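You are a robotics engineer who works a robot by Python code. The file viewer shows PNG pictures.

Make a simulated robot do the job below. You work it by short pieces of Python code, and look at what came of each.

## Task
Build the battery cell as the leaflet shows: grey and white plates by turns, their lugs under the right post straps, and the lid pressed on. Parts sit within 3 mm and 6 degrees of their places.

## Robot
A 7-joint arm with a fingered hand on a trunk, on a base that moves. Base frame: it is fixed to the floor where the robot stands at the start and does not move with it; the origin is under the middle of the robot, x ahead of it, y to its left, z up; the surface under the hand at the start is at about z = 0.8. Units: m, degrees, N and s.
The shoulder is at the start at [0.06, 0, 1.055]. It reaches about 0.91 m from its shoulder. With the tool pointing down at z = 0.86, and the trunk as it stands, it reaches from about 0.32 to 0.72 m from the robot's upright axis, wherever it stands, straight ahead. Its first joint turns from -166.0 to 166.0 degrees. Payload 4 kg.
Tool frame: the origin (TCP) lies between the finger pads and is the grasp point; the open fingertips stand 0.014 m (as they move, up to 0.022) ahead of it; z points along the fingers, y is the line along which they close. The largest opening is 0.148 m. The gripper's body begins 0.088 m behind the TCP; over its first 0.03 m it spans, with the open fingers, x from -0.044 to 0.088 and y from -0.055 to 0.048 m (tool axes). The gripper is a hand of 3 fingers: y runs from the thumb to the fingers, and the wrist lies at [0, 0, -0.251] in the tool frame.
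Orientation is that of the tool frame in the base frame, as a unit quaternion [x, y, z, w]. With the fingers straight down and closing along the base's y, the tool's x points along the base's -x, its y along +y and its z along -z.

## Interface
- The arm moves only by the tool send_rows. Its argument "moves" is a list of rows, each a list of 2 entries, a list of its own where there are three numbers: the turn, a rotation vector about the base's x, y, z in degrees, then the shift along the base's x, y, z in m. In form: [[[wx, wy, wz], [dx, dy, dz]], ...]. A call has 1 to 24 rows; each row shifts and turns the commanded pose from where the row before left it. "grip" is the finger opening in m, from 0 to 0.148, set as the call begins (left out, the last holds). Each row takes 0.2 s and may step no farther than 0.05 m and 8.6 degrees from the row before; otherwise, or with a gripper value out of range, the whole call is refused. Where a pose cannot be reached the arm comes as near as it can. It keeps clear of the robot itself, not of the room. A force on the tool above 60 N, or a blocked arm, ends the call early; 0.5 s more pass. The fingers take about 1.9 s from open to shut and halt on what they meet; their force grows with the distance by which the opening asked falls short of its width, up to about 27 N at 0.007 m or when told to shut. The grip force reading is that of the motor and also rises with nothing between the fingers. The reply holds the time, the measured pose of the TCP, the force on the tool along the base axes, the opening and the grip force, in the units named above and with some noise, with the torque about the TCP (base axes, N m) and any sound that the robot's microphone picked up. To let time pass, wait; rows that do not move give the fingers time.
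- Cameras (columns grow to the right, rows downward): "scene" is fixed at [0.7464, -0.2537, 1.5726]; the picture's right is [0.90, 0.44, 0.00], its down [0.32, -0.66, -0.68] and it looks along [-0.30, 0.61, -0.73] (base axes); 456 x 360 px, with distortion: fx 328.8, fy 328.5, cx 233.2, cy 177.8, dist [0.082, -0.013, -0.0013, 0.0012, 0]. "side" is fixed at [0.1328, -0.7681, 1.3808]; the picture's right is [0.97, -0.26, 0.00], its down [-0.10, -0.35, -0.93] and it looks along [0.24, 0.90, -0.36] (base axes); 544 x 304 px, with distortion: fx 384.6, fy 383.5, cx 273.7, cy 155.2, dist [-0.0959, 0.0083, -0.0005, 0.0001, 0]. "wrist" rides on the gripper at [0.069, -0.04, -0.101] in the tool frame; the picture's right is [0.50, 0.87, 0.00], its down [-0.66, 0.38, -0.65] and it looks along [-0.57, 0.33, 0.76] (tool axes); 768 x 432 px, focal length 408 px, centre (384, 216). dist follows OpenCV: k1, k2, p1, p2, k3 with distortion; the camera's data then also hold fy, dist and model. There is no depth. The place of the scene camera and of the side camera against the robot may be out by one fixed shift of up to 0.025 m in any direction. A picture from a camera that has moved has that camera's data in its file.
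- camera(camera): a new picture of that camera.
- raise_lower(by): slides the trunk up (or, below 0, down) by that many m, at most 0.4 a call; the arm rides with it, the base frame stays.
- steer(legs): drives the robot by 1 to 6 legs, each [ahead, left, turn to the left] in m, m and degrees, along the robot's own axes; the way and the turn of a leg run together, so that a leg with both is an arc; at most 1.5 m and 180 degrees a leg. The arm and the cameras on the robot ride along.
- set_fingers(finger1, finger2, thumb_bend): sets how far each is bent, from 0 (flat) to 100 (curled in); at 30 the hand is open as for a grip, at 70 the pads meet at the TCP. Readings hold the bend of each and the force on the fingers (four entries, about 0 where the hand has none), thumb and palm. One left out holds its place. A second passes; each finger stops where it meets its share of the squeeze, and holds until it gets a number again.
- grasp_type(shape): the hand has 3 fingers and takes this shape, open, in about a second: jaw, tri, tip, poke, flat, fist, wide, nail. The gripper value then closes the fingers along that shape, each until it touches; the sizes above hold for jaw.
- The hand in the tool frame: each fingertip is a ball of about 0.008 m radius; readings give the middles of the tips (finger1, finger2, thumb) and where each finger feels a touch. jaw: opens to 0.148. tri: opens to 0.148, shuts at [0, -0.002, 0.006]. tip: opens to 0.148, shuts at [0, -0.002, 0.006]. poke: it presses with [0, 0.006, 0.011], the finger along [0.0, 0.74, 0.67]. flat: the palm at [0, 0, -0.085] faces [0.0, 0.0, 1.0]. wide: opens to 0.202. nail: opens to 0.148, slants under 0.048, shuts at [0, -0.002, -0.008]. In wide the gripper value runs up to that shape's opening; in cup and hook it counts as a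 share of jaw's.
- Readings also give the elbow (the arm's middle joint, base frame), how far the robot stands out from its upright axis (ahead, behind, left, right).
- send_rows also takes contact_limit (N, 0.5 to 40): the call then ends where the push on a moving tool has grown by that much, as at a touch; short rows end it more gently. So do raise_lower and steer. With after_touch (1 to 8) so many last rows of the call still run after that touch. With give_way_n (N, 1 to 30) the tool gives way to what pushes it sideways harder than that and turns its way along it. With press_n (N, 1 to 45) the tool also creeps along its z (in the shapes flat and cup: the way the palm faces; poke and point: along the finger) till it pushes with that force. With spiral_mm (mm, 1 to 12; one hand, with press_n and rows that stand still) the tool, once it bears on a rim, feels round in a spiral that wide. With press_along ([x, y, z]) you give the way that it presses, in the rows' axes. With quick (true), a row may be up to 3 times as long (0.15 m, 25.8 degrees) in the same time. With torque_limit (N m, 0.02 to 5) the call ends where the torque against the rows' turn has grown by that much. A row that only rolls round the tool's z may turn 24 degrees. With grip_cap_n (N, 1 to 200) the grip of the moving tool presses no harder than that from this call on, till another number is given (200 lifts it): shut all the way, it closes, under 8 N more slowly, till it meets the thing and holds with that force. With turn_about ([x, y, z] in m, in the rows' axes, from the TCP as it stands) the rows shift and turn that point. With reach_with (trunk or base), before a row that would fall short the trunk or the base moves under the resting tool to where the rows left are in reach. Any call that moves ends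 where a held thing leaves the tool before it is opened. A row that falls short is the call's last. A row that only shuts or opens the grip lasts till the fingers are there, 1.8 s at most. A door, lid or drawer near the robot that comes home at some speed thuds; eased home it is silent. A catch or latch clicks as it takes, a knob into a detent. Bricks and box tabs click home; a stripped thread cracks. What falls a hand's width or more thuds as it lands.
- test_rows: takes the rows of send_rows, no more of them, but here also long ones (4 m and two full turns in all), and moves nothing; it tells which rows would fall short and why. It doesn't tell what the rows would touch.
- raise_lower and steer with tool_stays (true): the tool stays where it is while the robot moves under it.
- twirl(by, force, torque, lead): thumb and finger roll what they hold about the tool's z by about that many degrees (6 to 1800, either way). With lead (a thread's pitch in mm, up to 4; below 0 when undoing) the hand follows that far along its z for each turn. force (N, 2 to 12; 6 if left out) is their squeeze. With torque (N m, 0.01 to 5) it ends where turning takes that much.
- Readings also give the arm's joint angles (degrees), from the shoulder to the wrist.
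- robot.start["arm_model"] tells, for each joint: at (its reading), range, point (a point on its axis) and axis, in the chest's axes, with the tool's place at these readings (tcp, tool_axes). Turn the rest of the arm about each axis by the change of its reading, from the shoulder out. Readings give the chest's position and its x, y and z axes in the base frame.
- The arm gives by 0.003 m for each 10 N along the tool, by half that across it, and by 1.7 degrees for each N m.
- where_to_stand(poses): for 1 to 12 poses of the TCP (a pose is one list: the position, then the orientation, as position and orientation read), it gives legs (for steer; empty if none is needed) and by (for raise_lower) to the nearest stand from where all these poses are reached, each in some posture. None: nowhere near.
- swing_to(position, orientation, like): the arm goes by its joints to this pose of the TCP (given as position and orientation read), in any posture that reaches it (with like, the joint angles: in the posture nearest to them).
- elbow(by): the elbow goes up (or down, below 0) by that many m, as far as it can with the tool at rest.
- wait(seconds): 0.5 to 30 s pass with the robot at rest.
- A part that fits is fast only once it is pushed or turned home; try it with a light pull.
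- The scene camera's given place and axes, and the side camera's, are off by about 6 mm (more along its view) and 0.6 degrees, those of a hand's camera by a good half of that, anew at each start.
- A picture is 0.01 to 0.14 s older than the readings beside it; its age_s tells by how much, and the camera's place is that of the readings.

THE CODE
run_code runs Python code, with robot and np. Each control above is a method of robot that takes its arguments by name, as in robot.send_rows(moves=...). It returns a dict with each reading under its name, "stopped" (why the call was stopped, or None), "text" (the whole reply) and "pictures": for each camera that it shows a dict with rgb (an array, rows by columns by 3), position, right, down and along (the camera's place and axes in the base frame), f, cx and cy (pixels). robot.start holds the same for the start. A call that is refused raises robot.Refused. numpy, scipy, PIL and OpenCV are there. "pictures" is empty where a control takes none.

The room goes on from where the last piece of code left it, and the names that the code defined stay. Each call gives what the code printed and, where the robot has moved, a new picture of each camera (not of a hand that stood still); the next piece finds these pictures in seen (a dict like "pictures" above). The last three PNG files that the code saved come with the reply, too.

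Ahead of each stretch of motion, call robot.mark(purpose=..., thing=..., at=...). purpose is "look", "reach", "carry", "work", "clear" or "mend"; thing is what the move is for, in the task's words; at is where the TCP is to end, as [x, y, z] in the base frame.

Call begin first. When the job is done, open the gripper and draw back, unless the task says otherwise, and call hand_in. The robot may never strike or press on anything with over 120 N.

Request:
begin()

```text
The code runs in /workdir/runs/start0.
time: 0.0
position: [0.3535, 0.0452, 1.0966]
orientation: [0.001, 1.0, 0.0, 0.0]
ft_force: [-0.5, -0.3, -0.2]
moment: [0.0, 0.02, 0.03]
finger_gap: 0.1478
grasp_force: 0.1
shape: jaw
bend: [30.0, 30.0, 30.0]
finger forces: [0.1, 0.0, 0.0, 0.0, 0.0, 0.0]
fingertips: [[0.0715, 0.0408, 0.006], [-0.0714, 0.0409, 0.0063], [0.0002, -0.0814, 0.0062]]
joint angles: [1.9, -10.6, 9.2, 115.0, 1.7, 75.5, -83.3]
elbow: [0.0332, 0.0075, 1.392]
trunk travel left (down, up): [-0.49, 0.1]
robot x, y, heading: [-0.0002, 0.002, -0.0]
stands out: [0.436, 0.285, 0.335, 0.261]
chest position: [-0.0008, 0.0003, 1.0542]
chest axes: [[1.0, 0.0, 0.0], [0.0, 1.0, -0.0001], [0.0, 0.0001, 1.0]]
at 0 s; pictures: scene, wrist, side
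```

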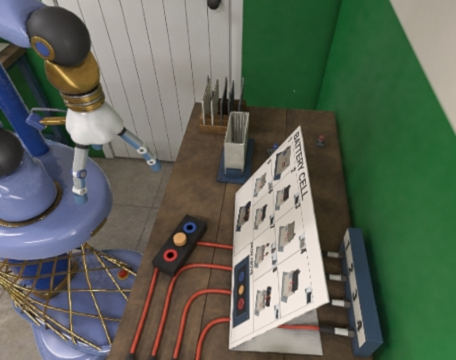

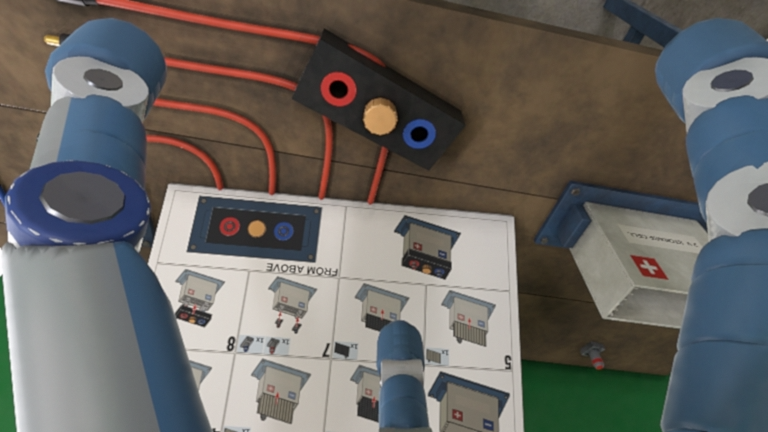

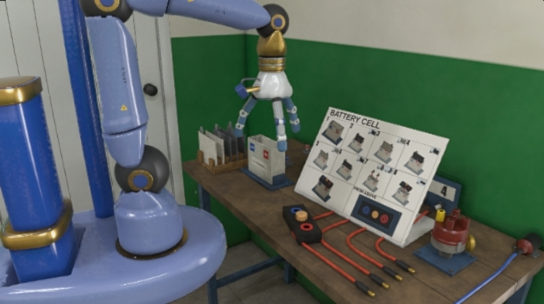

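```python
from PIL import Image
import cv2, os
print(os.getcwd())
print(robot.start.keys())
for k,v in robot.start['pictures'].items():
    print(k, {a:(b if a!='rgb' else b.shape) for a,b in v.items()})
print(robot.start['arm_model'])
P=robot.start['pictures']
def up(im,box,s,name):
    im=Image.fromarray(im).crop(box)
    im=im.resize((im.width*s,im.height*s),Image.LANCZOS); im.save(name)
up(P['scene']['rgb'],(170,60,350,200),6,'a.png')
up(P['side']['rgb'],(180,90,470,290),5,'b.png')
up(np.ascontiguousarray(P['wrist']['rgb'][::-1,::-1]),(220,0,640,270),3,'c.png')
```

```text
/workdir/runs/start0
dict_keys(['stopped', 'text', 'time', 'position', 'orientation', 'ft_force', 'moment', 'finger_gap', 'grasp_force', 'shape', 'bend', 'finger forces', 'fingertips', 'joint angles', 'elbow', 'trunk travel left (down, up)', 'robot x, y, heading', 'stands out', 'chest position', 'chest axes', 'pictures', 'arm_model'])
scene {'position': array([ 0.7464, -0.2537,  1.5726]), 'right': array([0.8993, 0.4374, 0.    ]), 'down': array([ 0.32  , -0.6579, -0.6817]), 'along': array([-0.2982,  0.613 , -0.7316]), 'f': 328.8, 'cx': 233.2, 'cy': 177.8, 'fy': 328.5, 'dist': array([ 0.082 , -0.013 , -0.0013,  0.0012,  0.    ]), 'model': 'radial', 'age_s': 0.039, 'rgb': (360, 456, 3)}
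wrist {'position': array([0.2859, 0.0055, 1.1962]), 'right': array([-0.4987,  0.8668, -0.0019]), 'down': array([0.654 , 0.3778, 0.6554]), 'along': array([ 0.5688,  0.3256, -0.7553]), 'f': 407.6, 'cx': 384.0, 'cy': 216.0, 'age_s': 0.038, 'rgb': (432, 768, 3)}
side {'position': array([ 0.1328, -0.7681,  1.3808]), 'right': array([ 0.9653, -0.261 ,  0.    ]), 'down': array([-0.0951, -0.3517, -0.9313]), 'along': array([ 0.2431,  0.899 , -0.3643]), 'f': 384.6, 'cx': 273.7, 'cy': 155.2, 'fy': 383.5, 'dist': array([-0.0959,  0.0083, -0.0005,  0.0001,  0.    ]), 'model': 'radial', 'age_s': 0.025, 'rgb': (304, 544, 3)}
{'at': [1.91, -10.63, 9.16, 114.96, 1.72, 75.55, -83.34], 'range': [[-164.0, 164.0], [-84.0, 118.0], [-147.0, 147.0], [2.0, 147.0], [-164.0, 164.0], [-115.0, 115.0], [-172.0, 172.0]], 'point': [[0.06, -0.0001, -0.1617], [0.06, -0.0001, 0.0002], [0.0414, 0.0005, 0.0994], [0.0336, 0.0066, 0.3377], [0.142, 0.0204, 0.3472], [0.3535, 0.0451, 0.2923], [0.3535, 0.0451, 0.2223]], 'axis': [[0.0, 0.0001, -1.0], [0.0333, 0.9994, 0.0001], [-0.1843, 0.0061, 0.9828], [-0.1234, 0.9919, -0.0293], [0.9618, 0.1123, -0.2497], [-0.116, 0.9932, -0.0001], [-0.0001, -0.0002, -1.0]], 'slides': [False, False, False, False, False, False, False], 'tcp': [0.3535, 0.045, 0.0416], 'tool_axes': [[-1.0, -0.0001, 0.0001], [-0.0001, 1.0, -0.0002], [-0.0001, -0.0002, -1.0]]}
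at 0 s; pictures: a.png, b.png, c.png
```

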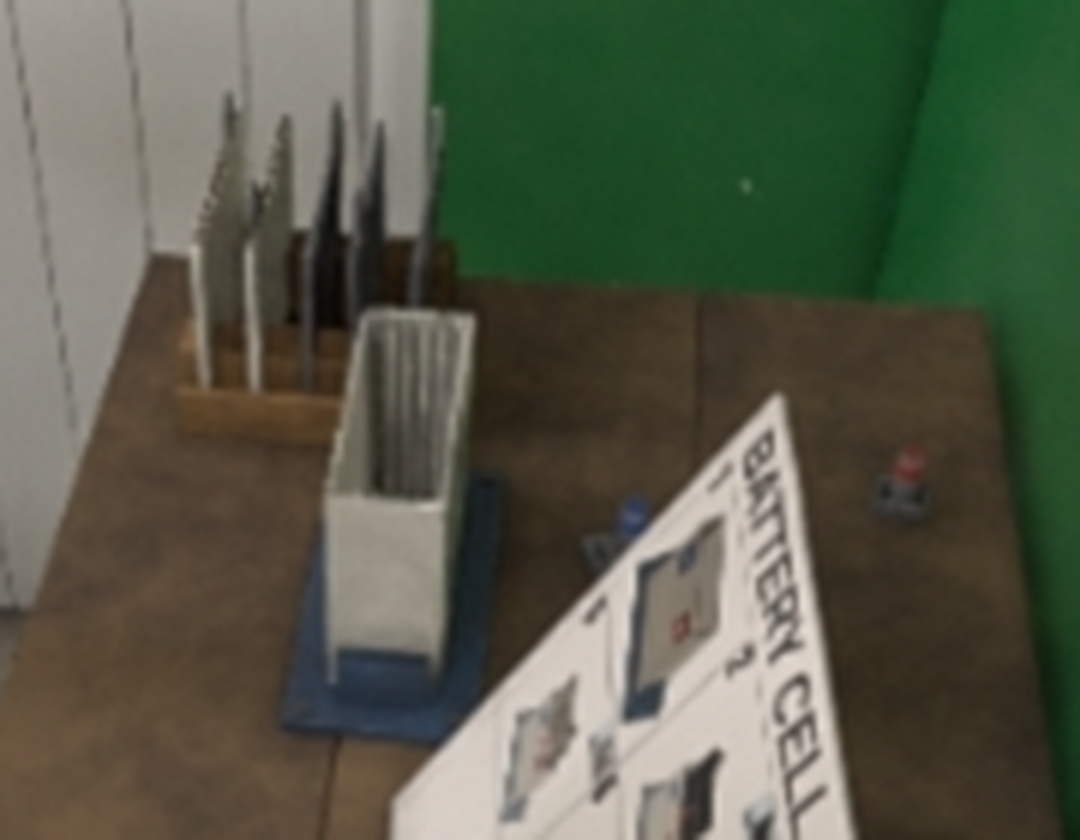

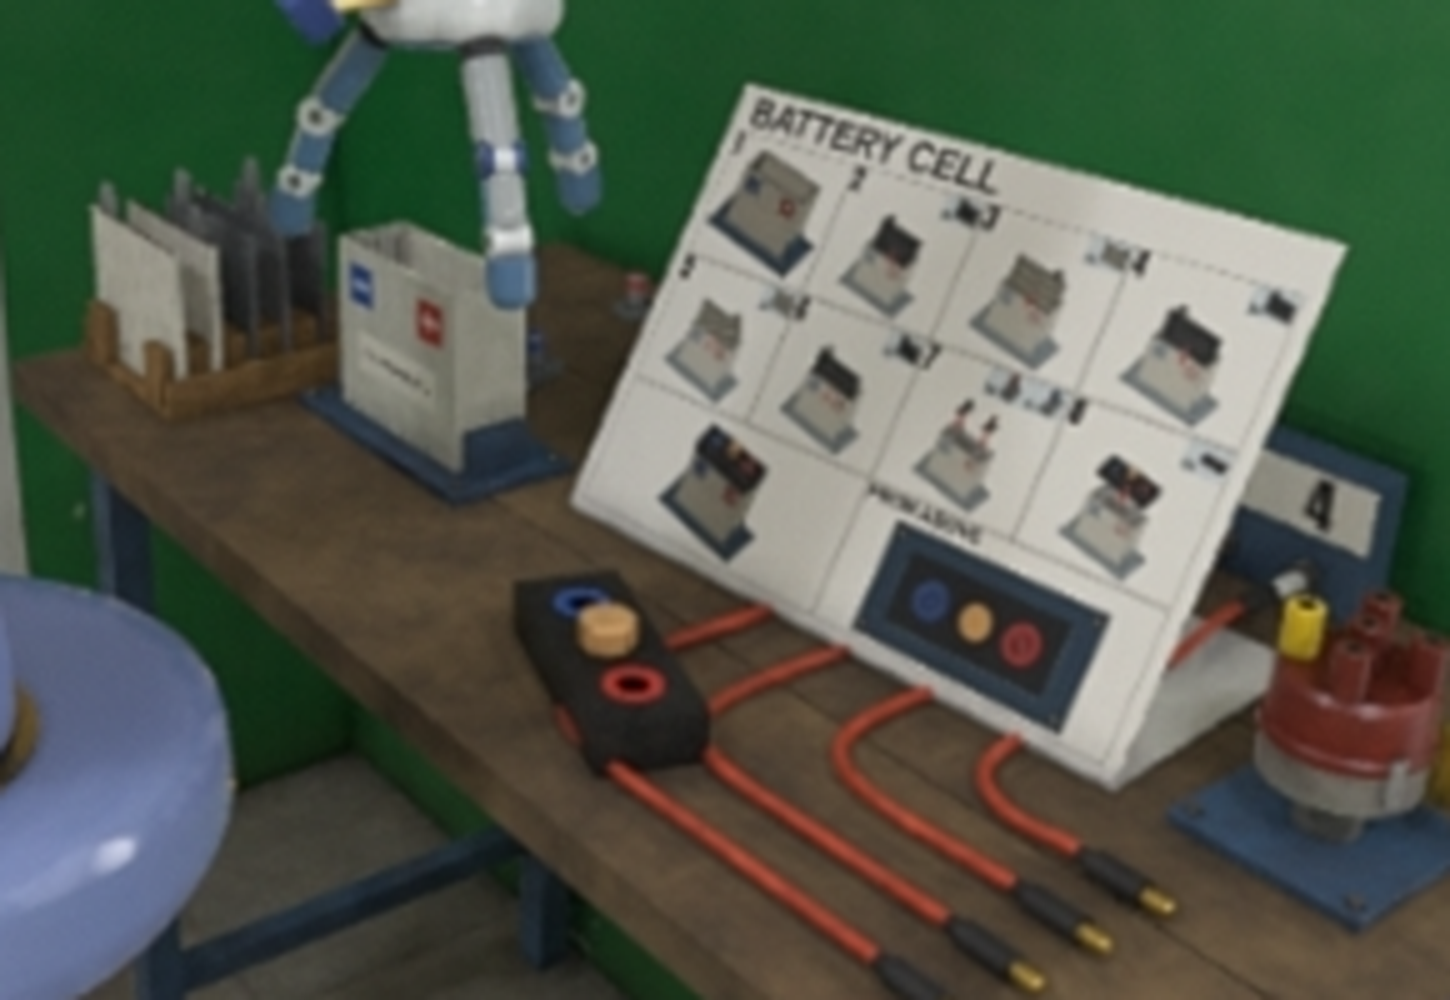

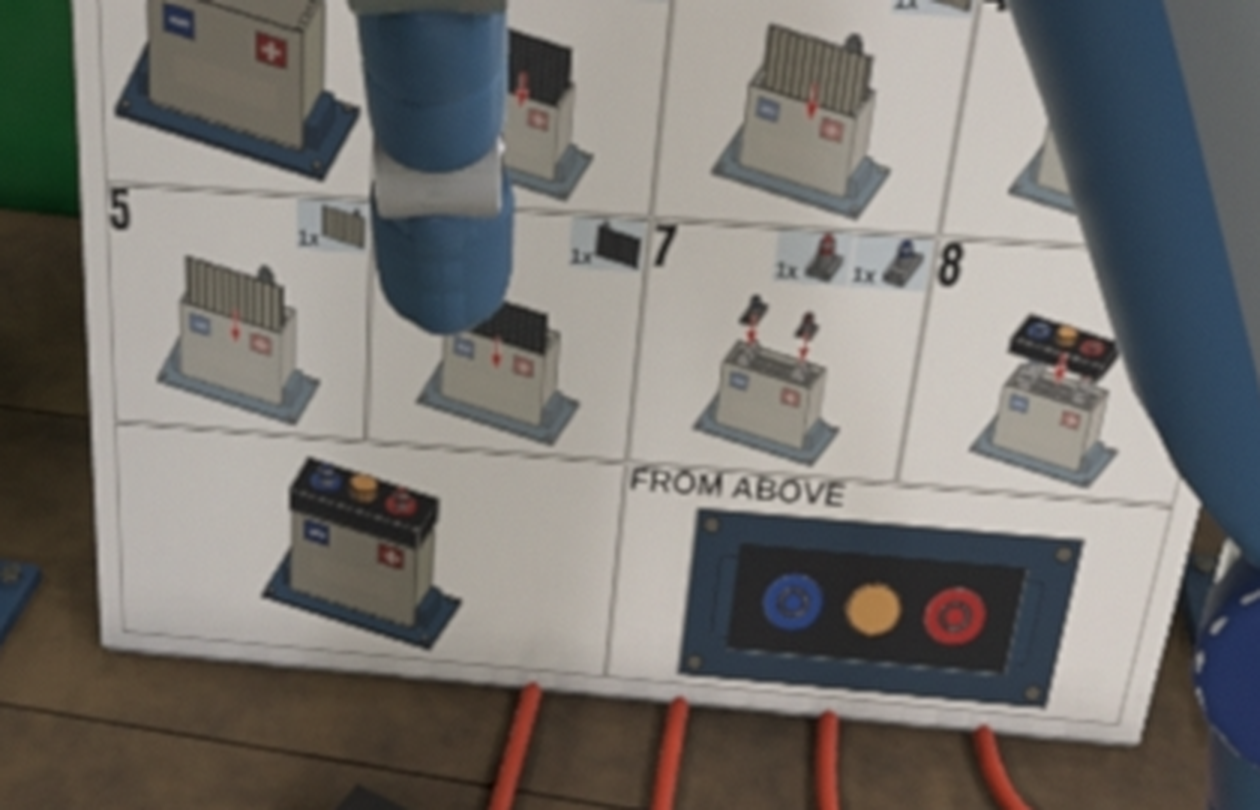

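```python
from scipy.spatial.transform import Rotation as Rot
from PIL import ImageDraw
def cam(name,n=1):
    ims=[]
    for i in range(n):
        r=robot.camera(camera=name)
        p=r['pictures'][name]; ims.append(p['rgb'].astype(np.float32))
    p=dict(p); p['rgb']=np.clip(np.mean(ims,0)+.5,0,255).astype(np.uint8); p['f32']=np.mean(ims,0)
    return p
S0=cam('scene',12); D0=cam('side',12); W0=cam('wrist',12)
print(robot.camera(camera='wrist').keys())
def crop(p,box,s,name,gain=1.0,grid=None,rot=False,pts=None,gam=1.0):
    im=p['f32'] if 'f32' in p else p['rgb'].astype(np.float32)
    x0,y0,x1,y1=box
    # pixel centre convention: pixel i spans i..i+1 in plotted coordinates
    sub=im[y0:y1,x0:x1]
    sub=cv2.resize(sub,None,fx=s,fy=s,interpolation=cv2.INTER_CUBIC)
    sub=np.clip(sub*gain,0,255); sub=255*(sub/255)**gam
    I=Image.fromarray(sub.astype(np.uint8)); d=ImageDraw.Draw(I)
    if grid:
        for x in range((x0//grid+1)*grid,x1,grid):
            d.line([((x-x0)*s,0),((x-x0)*s,8)],fill=(255,255,0)); d.text(((x-x0)*s+2,8),str(x),fill=(255,255,0))
        for y in range((y0//grid+1)*grid,y1,grid):
            d.line([(0,(y-y0)*s),(8,(y-y0)*s)],fill=(255,255,0)); d.text((10,(y-y0)*s-4),str(y),fill=(255,255,0))
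    if pts is not None:
        for q in pts:
            u,v=(q[0]-x0)*s,(q[1]-y0)*s
            d.ellipse([u-2,v-2,u+2,v+2],outline=(0,255,255))
    if rot: I=I.rotate(180)
    I.save(name)
crop(S0,(190,65,340,190),8,'a.png',gain=1.2,grid=10)
crop(D0,(180,110,320,195),10,'b.png',gain=1.2,grid=10)
crop(W0,(140,180,540,432),4,'c.png',gain=1.2,rot=True)
```

```text
dict_keys(['stopped', 'text', 'taken', 'pictures'])
at 0 s; pictures: a.png, b.png, c.png
```

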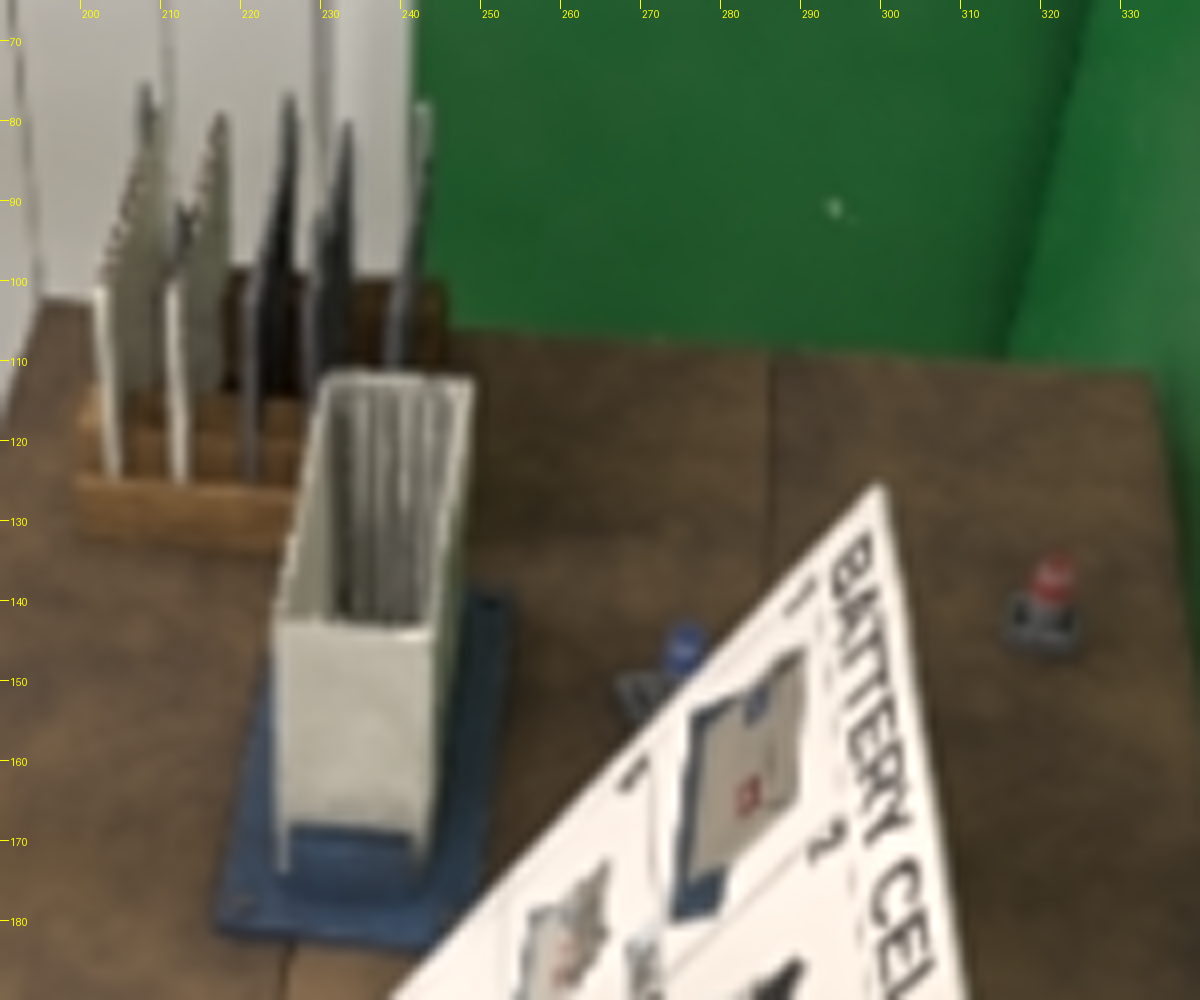

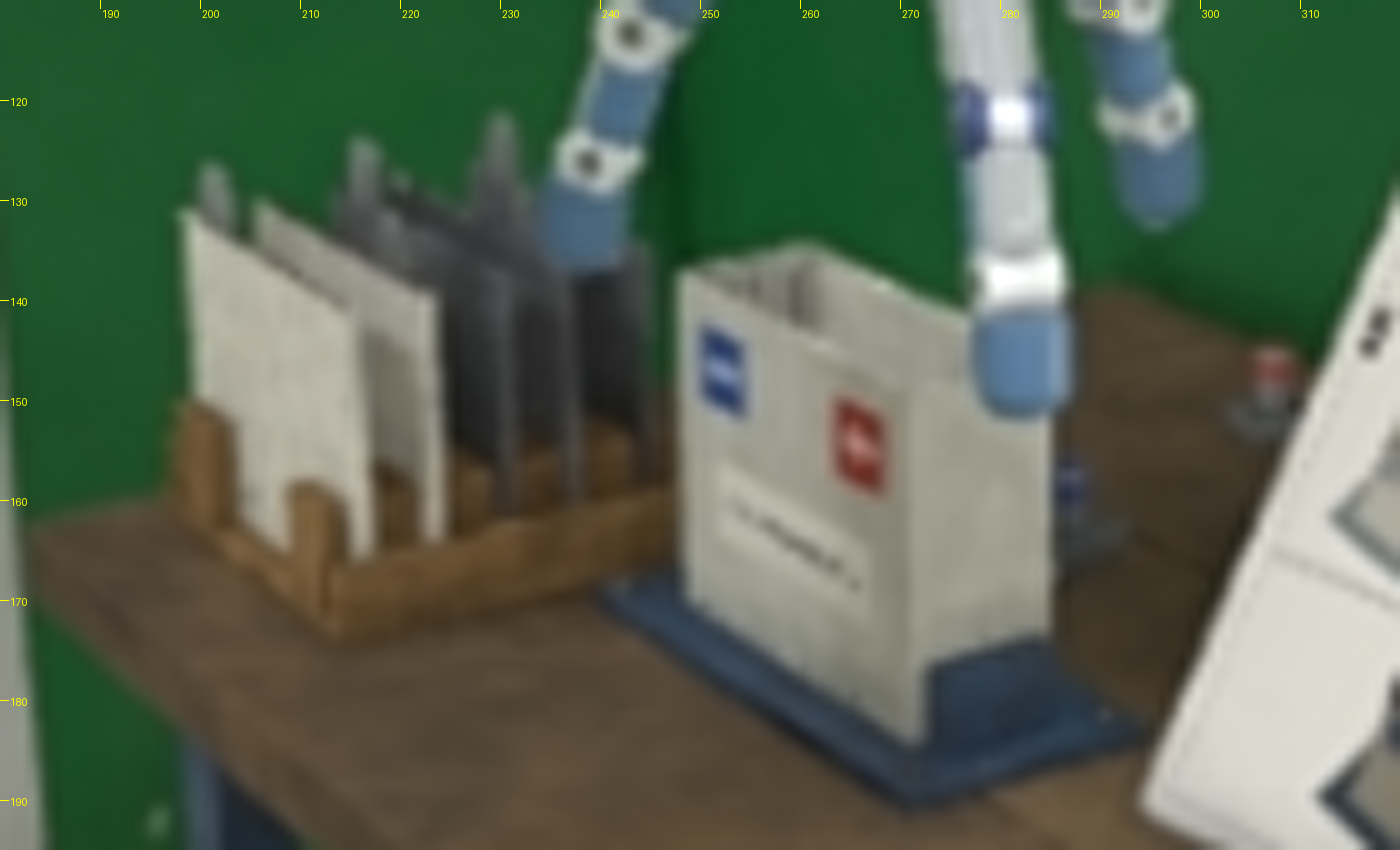

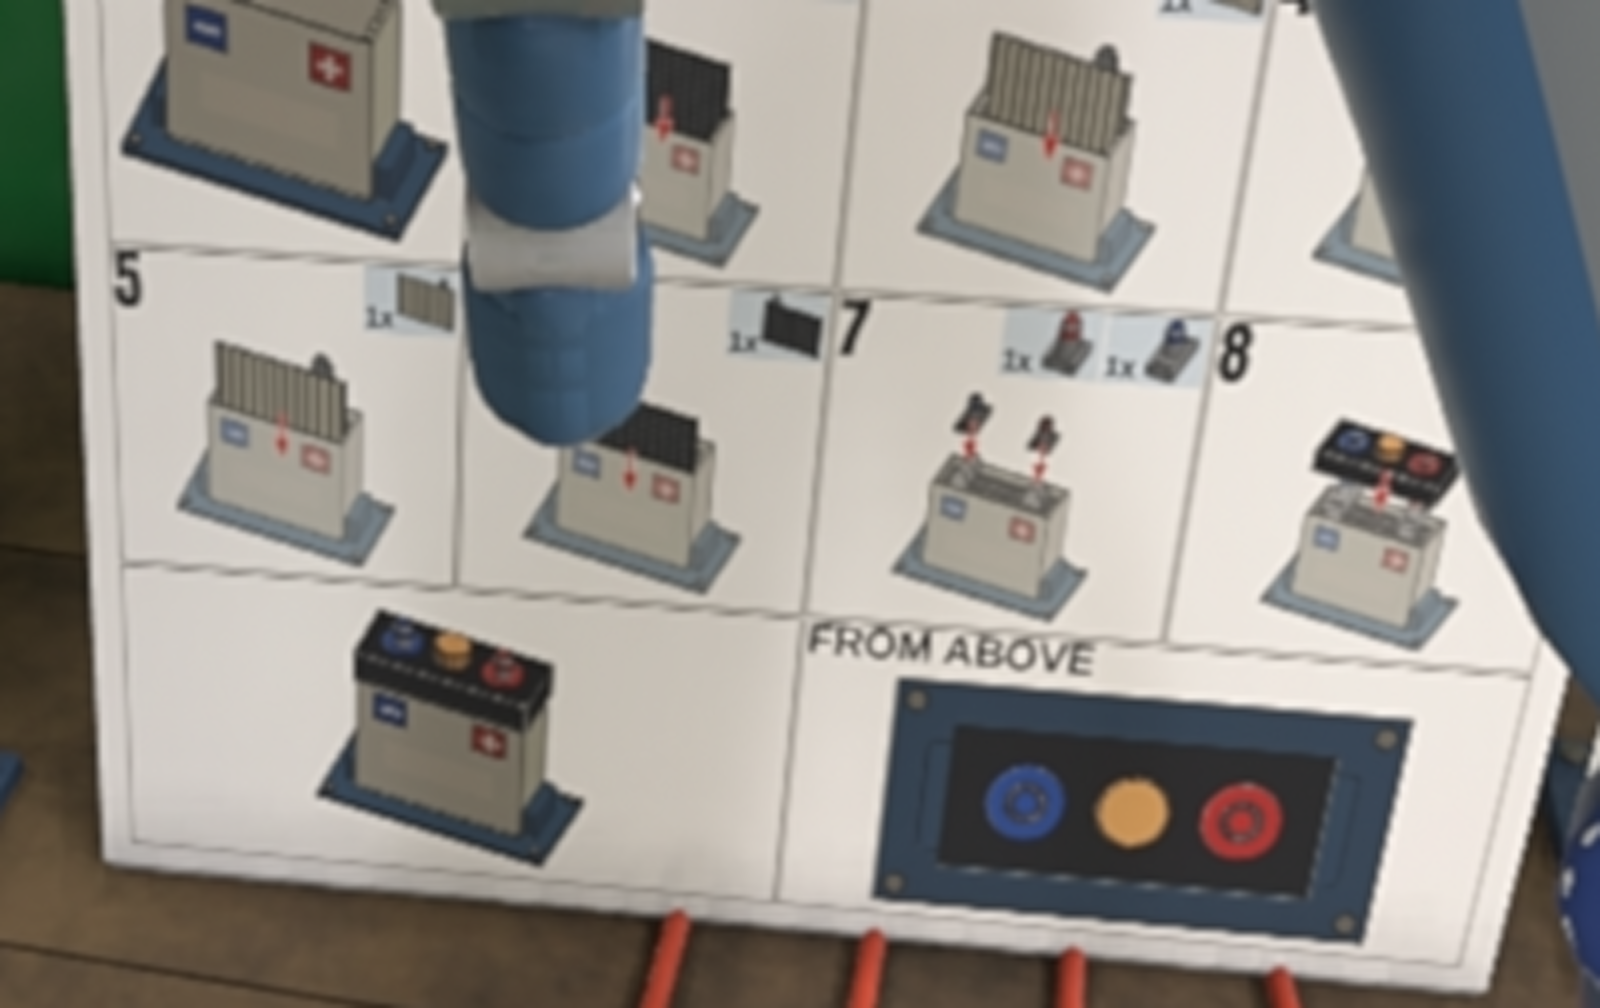

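```python
def Rm(p): return np.array([p['right'],p['down'],p['along']])
def Kd(p):
    K=np.array([[p['f'],0,p['cx']],[0,p.get('fy',p['f']),p['cy']],[0,0,1.]]); d=np.array(p.get('dist',np.zeros(5)),float)
    return K,d
def orth(R):
    U,_,V=np.linalg.svd(R); return U@V
def proj(p,X):
    X=np.atleast_2d(np.array(X,float)); K,d=Kd(p)
    C=(X-p['position'])@orth(Rm(p)).T
    x=C[:,0]/C[:,2]; y=C[:,1]/C[:,2]; r2=x*x+y*y
    k=1+d[0]*r2+d[1]*r2*r2+d[4]*r2**3
    xd=x*k+2*d[2]*x*y+d[3]*(r2+2*x*x); yd=y*k+d[2]*(r2+2*y*y)+2*d[3]*x*y
    return np.stack([K[0,0]*xd+K[0,2],K[1,1]*yd+K[1,2]],1)
def ray(p,uv):
    K,d=Kd(p); n=cv2.undistortPoints(np.array([[uv]],float),K,d)[0,0]
    v=orth(Rm(p)).T@np.array([n[0],n[1],1.]); return v/np.linalg.norm(v)
def onz(p,uv,z):
    v=ray(p,uv); return p['position']+v*(z-p['position'][2])/v[2]
def tri(*obs):
    A=np.zeros((3,3)); b=np.zeros(3)
    for p,uv in obs:
        v=ray(p,uv); M=np.eye(3)-np.outer(v,v); A+=M; b+=M@p['position']
    X=np.linalg.solve(A,b)
    return X,[np.round(proj(p,X)[0]-uv,1) for p,uv in obs]
np.set_printoptions(precision=4,suppress=True,linewidth=160)
a=lambda u,v:(190+u/8,65+v/8); b=lambda u,v:(180+u/10,110+v/10)
print('case FL',tri((S0,a(325,370)),(D0,b(678,272))))
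print('case BL',tri((S0,a(475,378)),(D0,b(808,242))))
print('case FR',tri((S0,a(275,617)),(D0,b(910,385))))
print('base FR',tri((S0,a(215,935)),(D0,b(910,808))))
print('red',tri((S0,a(1055,568)),(D0,b(1272,355))))
print('blue',tri((S0,a(685,635)),(D0,b(1068,465))))
print('p1 near top',tri((S0,a(100,288)),(D0,b(355,315))))
print('p2 near top',tri((S0,a(175,285)),(D0,b(430,292))))
print('p3 near top',tri((S0,a(250,285)),(D0,b(503,270))))
print('p1 lug',tri((S0,a(146,88)),(D0,b(212,162))))
print('p3 lug',tri((S0,a(290,95)),(D0,b(362,137))))
print('p5 lug',tri((S0,a(424,102)),(D0,b(500,112))))
print('p2 far',tri((S0,a(220,113)),(D0,b(258,202))))
st=robot.start
Rt=Rot.from_quat(st['orientation']).as_matrix()
tips=np.array(st['fingertips'])@Rt.T+st['position']
crop(S0,(50,100,200,220),8,'a.png',grid=10,pts=proj(S0,tips))
crop(D0,(220,90,320,165),10,'b.png',grid=10,pts=proj(D0,tips))
crop(W0,(500,160,768,400),5,'c.png',grid=10,gain=1.2)
```

```text
case FL (array([0.3741, 0.5015, 0.9554]), [array([1.2, 3.8]), array([-2. , -2.7])])
case BL (array([0.4271, 0.5251, 0.9539]), [array([1.1, 3.6]), array([-1.9, -2.5])])
case FR (array([0.4224, 0.3635, 0.9565]), [array([1.2, 3.8]), array([-2.2, -2.7])])
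base FR (array([0.4121, 0.327 , 0.8218]), [array([1.1, 3.4]), array([-2.3, -2.4])])
red (array([0.6459, 0.6362, 0.8517]), [array([1.2, 3.9]), array([-2.2, -2.4])])
blue (array([0.5246, 0.5246, 0.8578]), [array([1.2, 3.8]), array([-2.3, -2.6])])
p1 near top (array([0.2615, 0.5233, 0.944 ]), [array([1.3, 4.1]), array([-2.2, -3.2])])
p2 near top (array([0.2898, 0.5355, 0.9462]), [array([1.3, 4.2]), array([-2.2, -3.2])])
p3 near top (array([0.3181, 0.547 , 0.9479]), [array([1.3, 4.1]), array([-2.2, -3.1])])
p1 lug (array([0.2244, 0.6315, 0.9698]), [array([1.1, 3.4]), array([-1.7, -2.6])])
p3 lug (array([0.2827, 0.6531, 0.9693]), [array([1.1, 3.6]), array([-1.8, -2.7])])
p5 lug (array([0.3382, 0.6697, 0.9707]), [array([1.1, 3.8]), array([-1.8, -2.8])])
p2 far (array([0.2423, 0.6643, 0.9438]), [array([1.1, 3.7]), array([-1.8, -2.8])])
at 0 s; pictures: a.png, b.png, c.png
```

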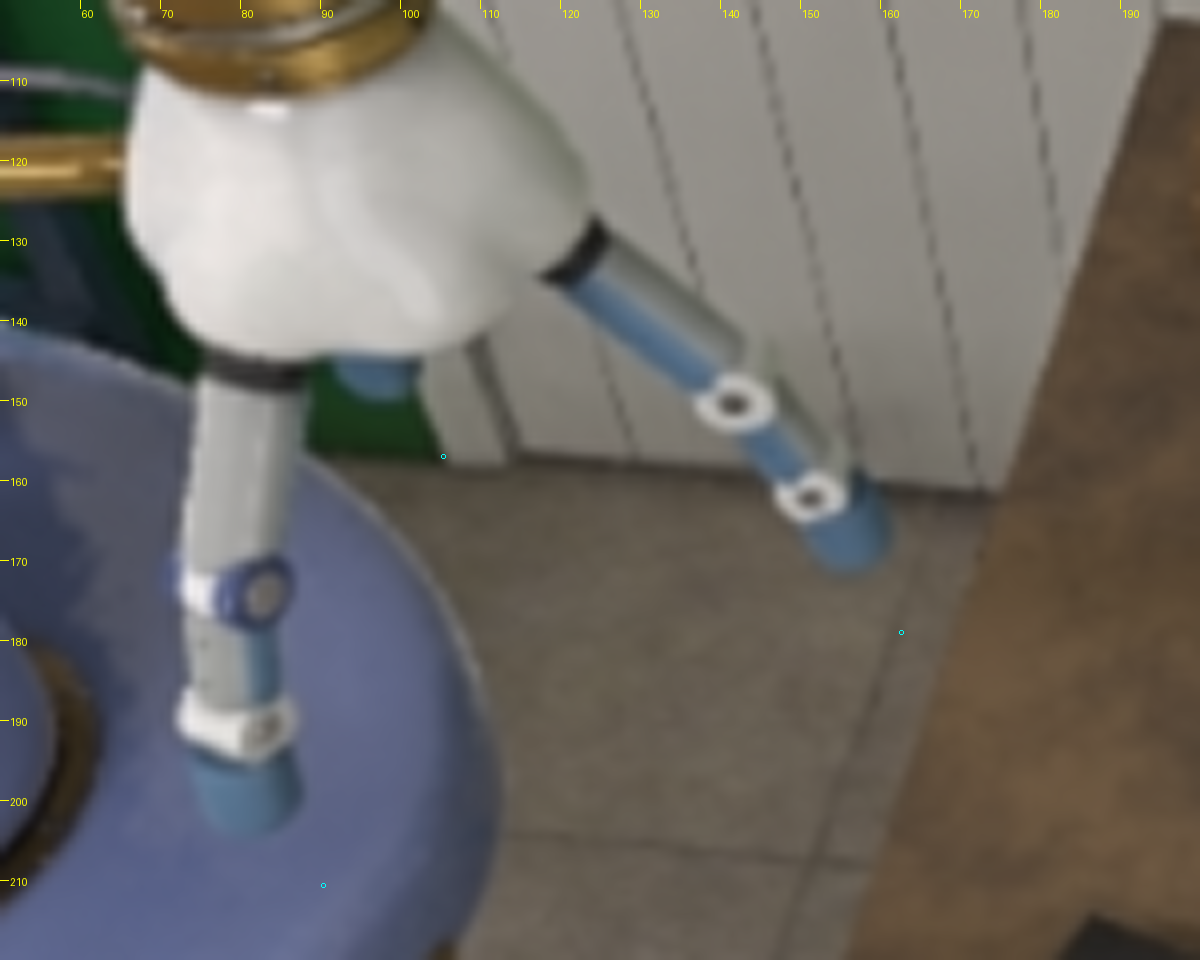

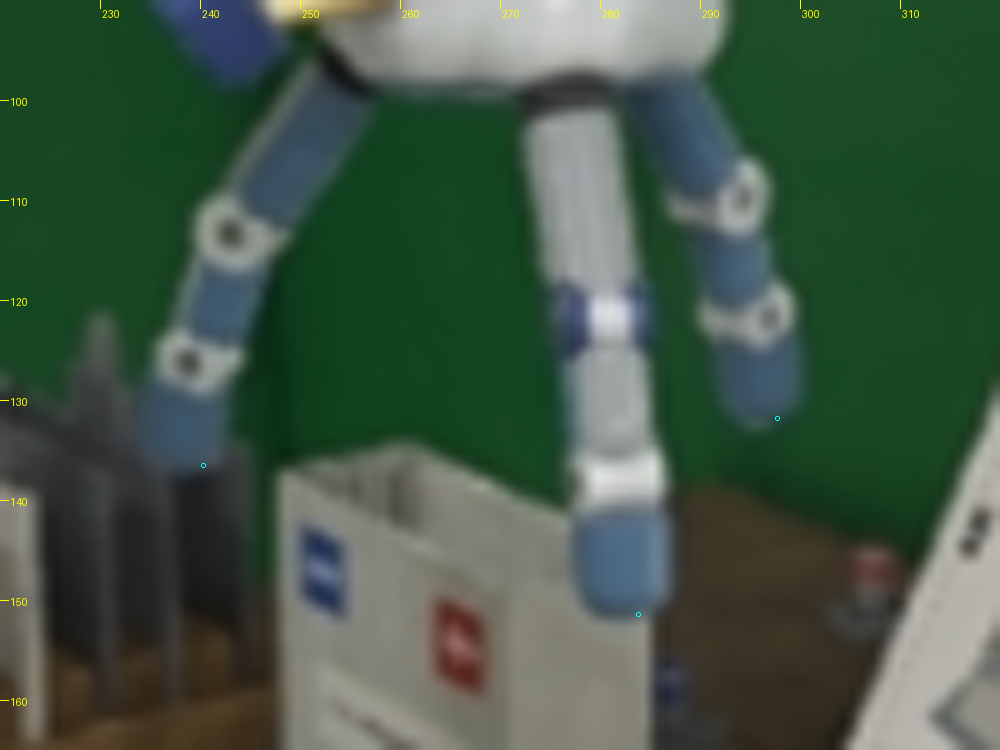

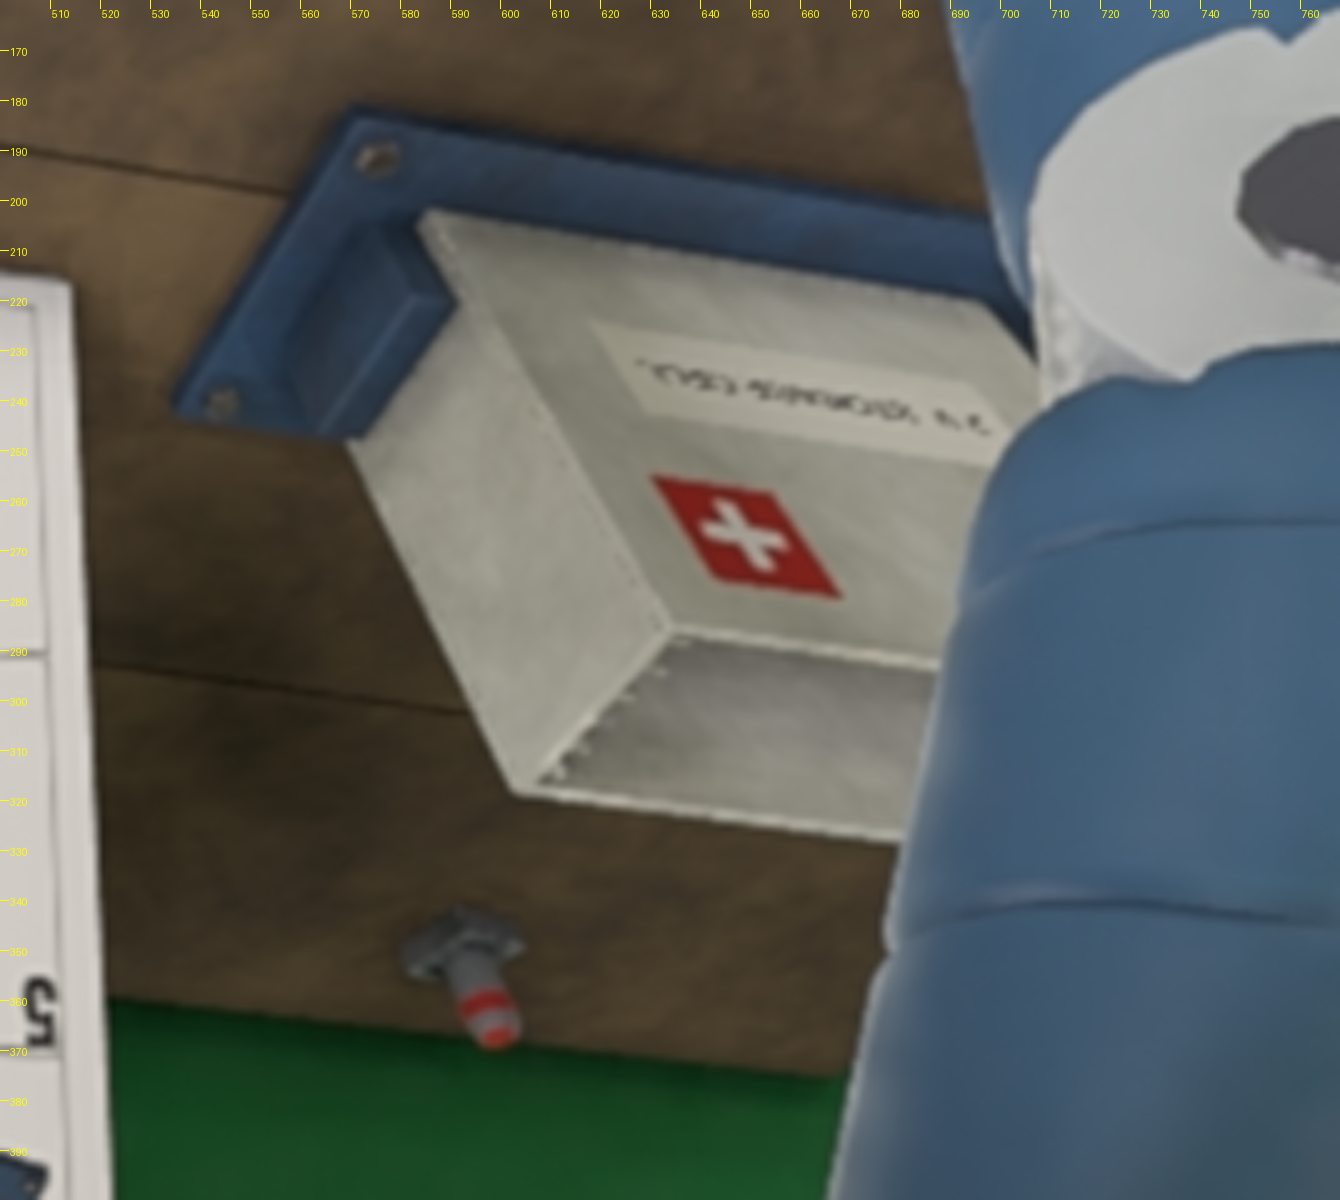

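```python
crop(S0,(140,190,270,360),7,'a.png',gain=1.3,grid=10)
crop(D0,(270,95,460,260),7,'b.png',gain=1.3,grid=10)
crop(W0,(150,10,530,230),4,'c.png',gain=1.3,grid=20)
```

```text
at 0 s; pictures: a.png, b.png, c.png
```

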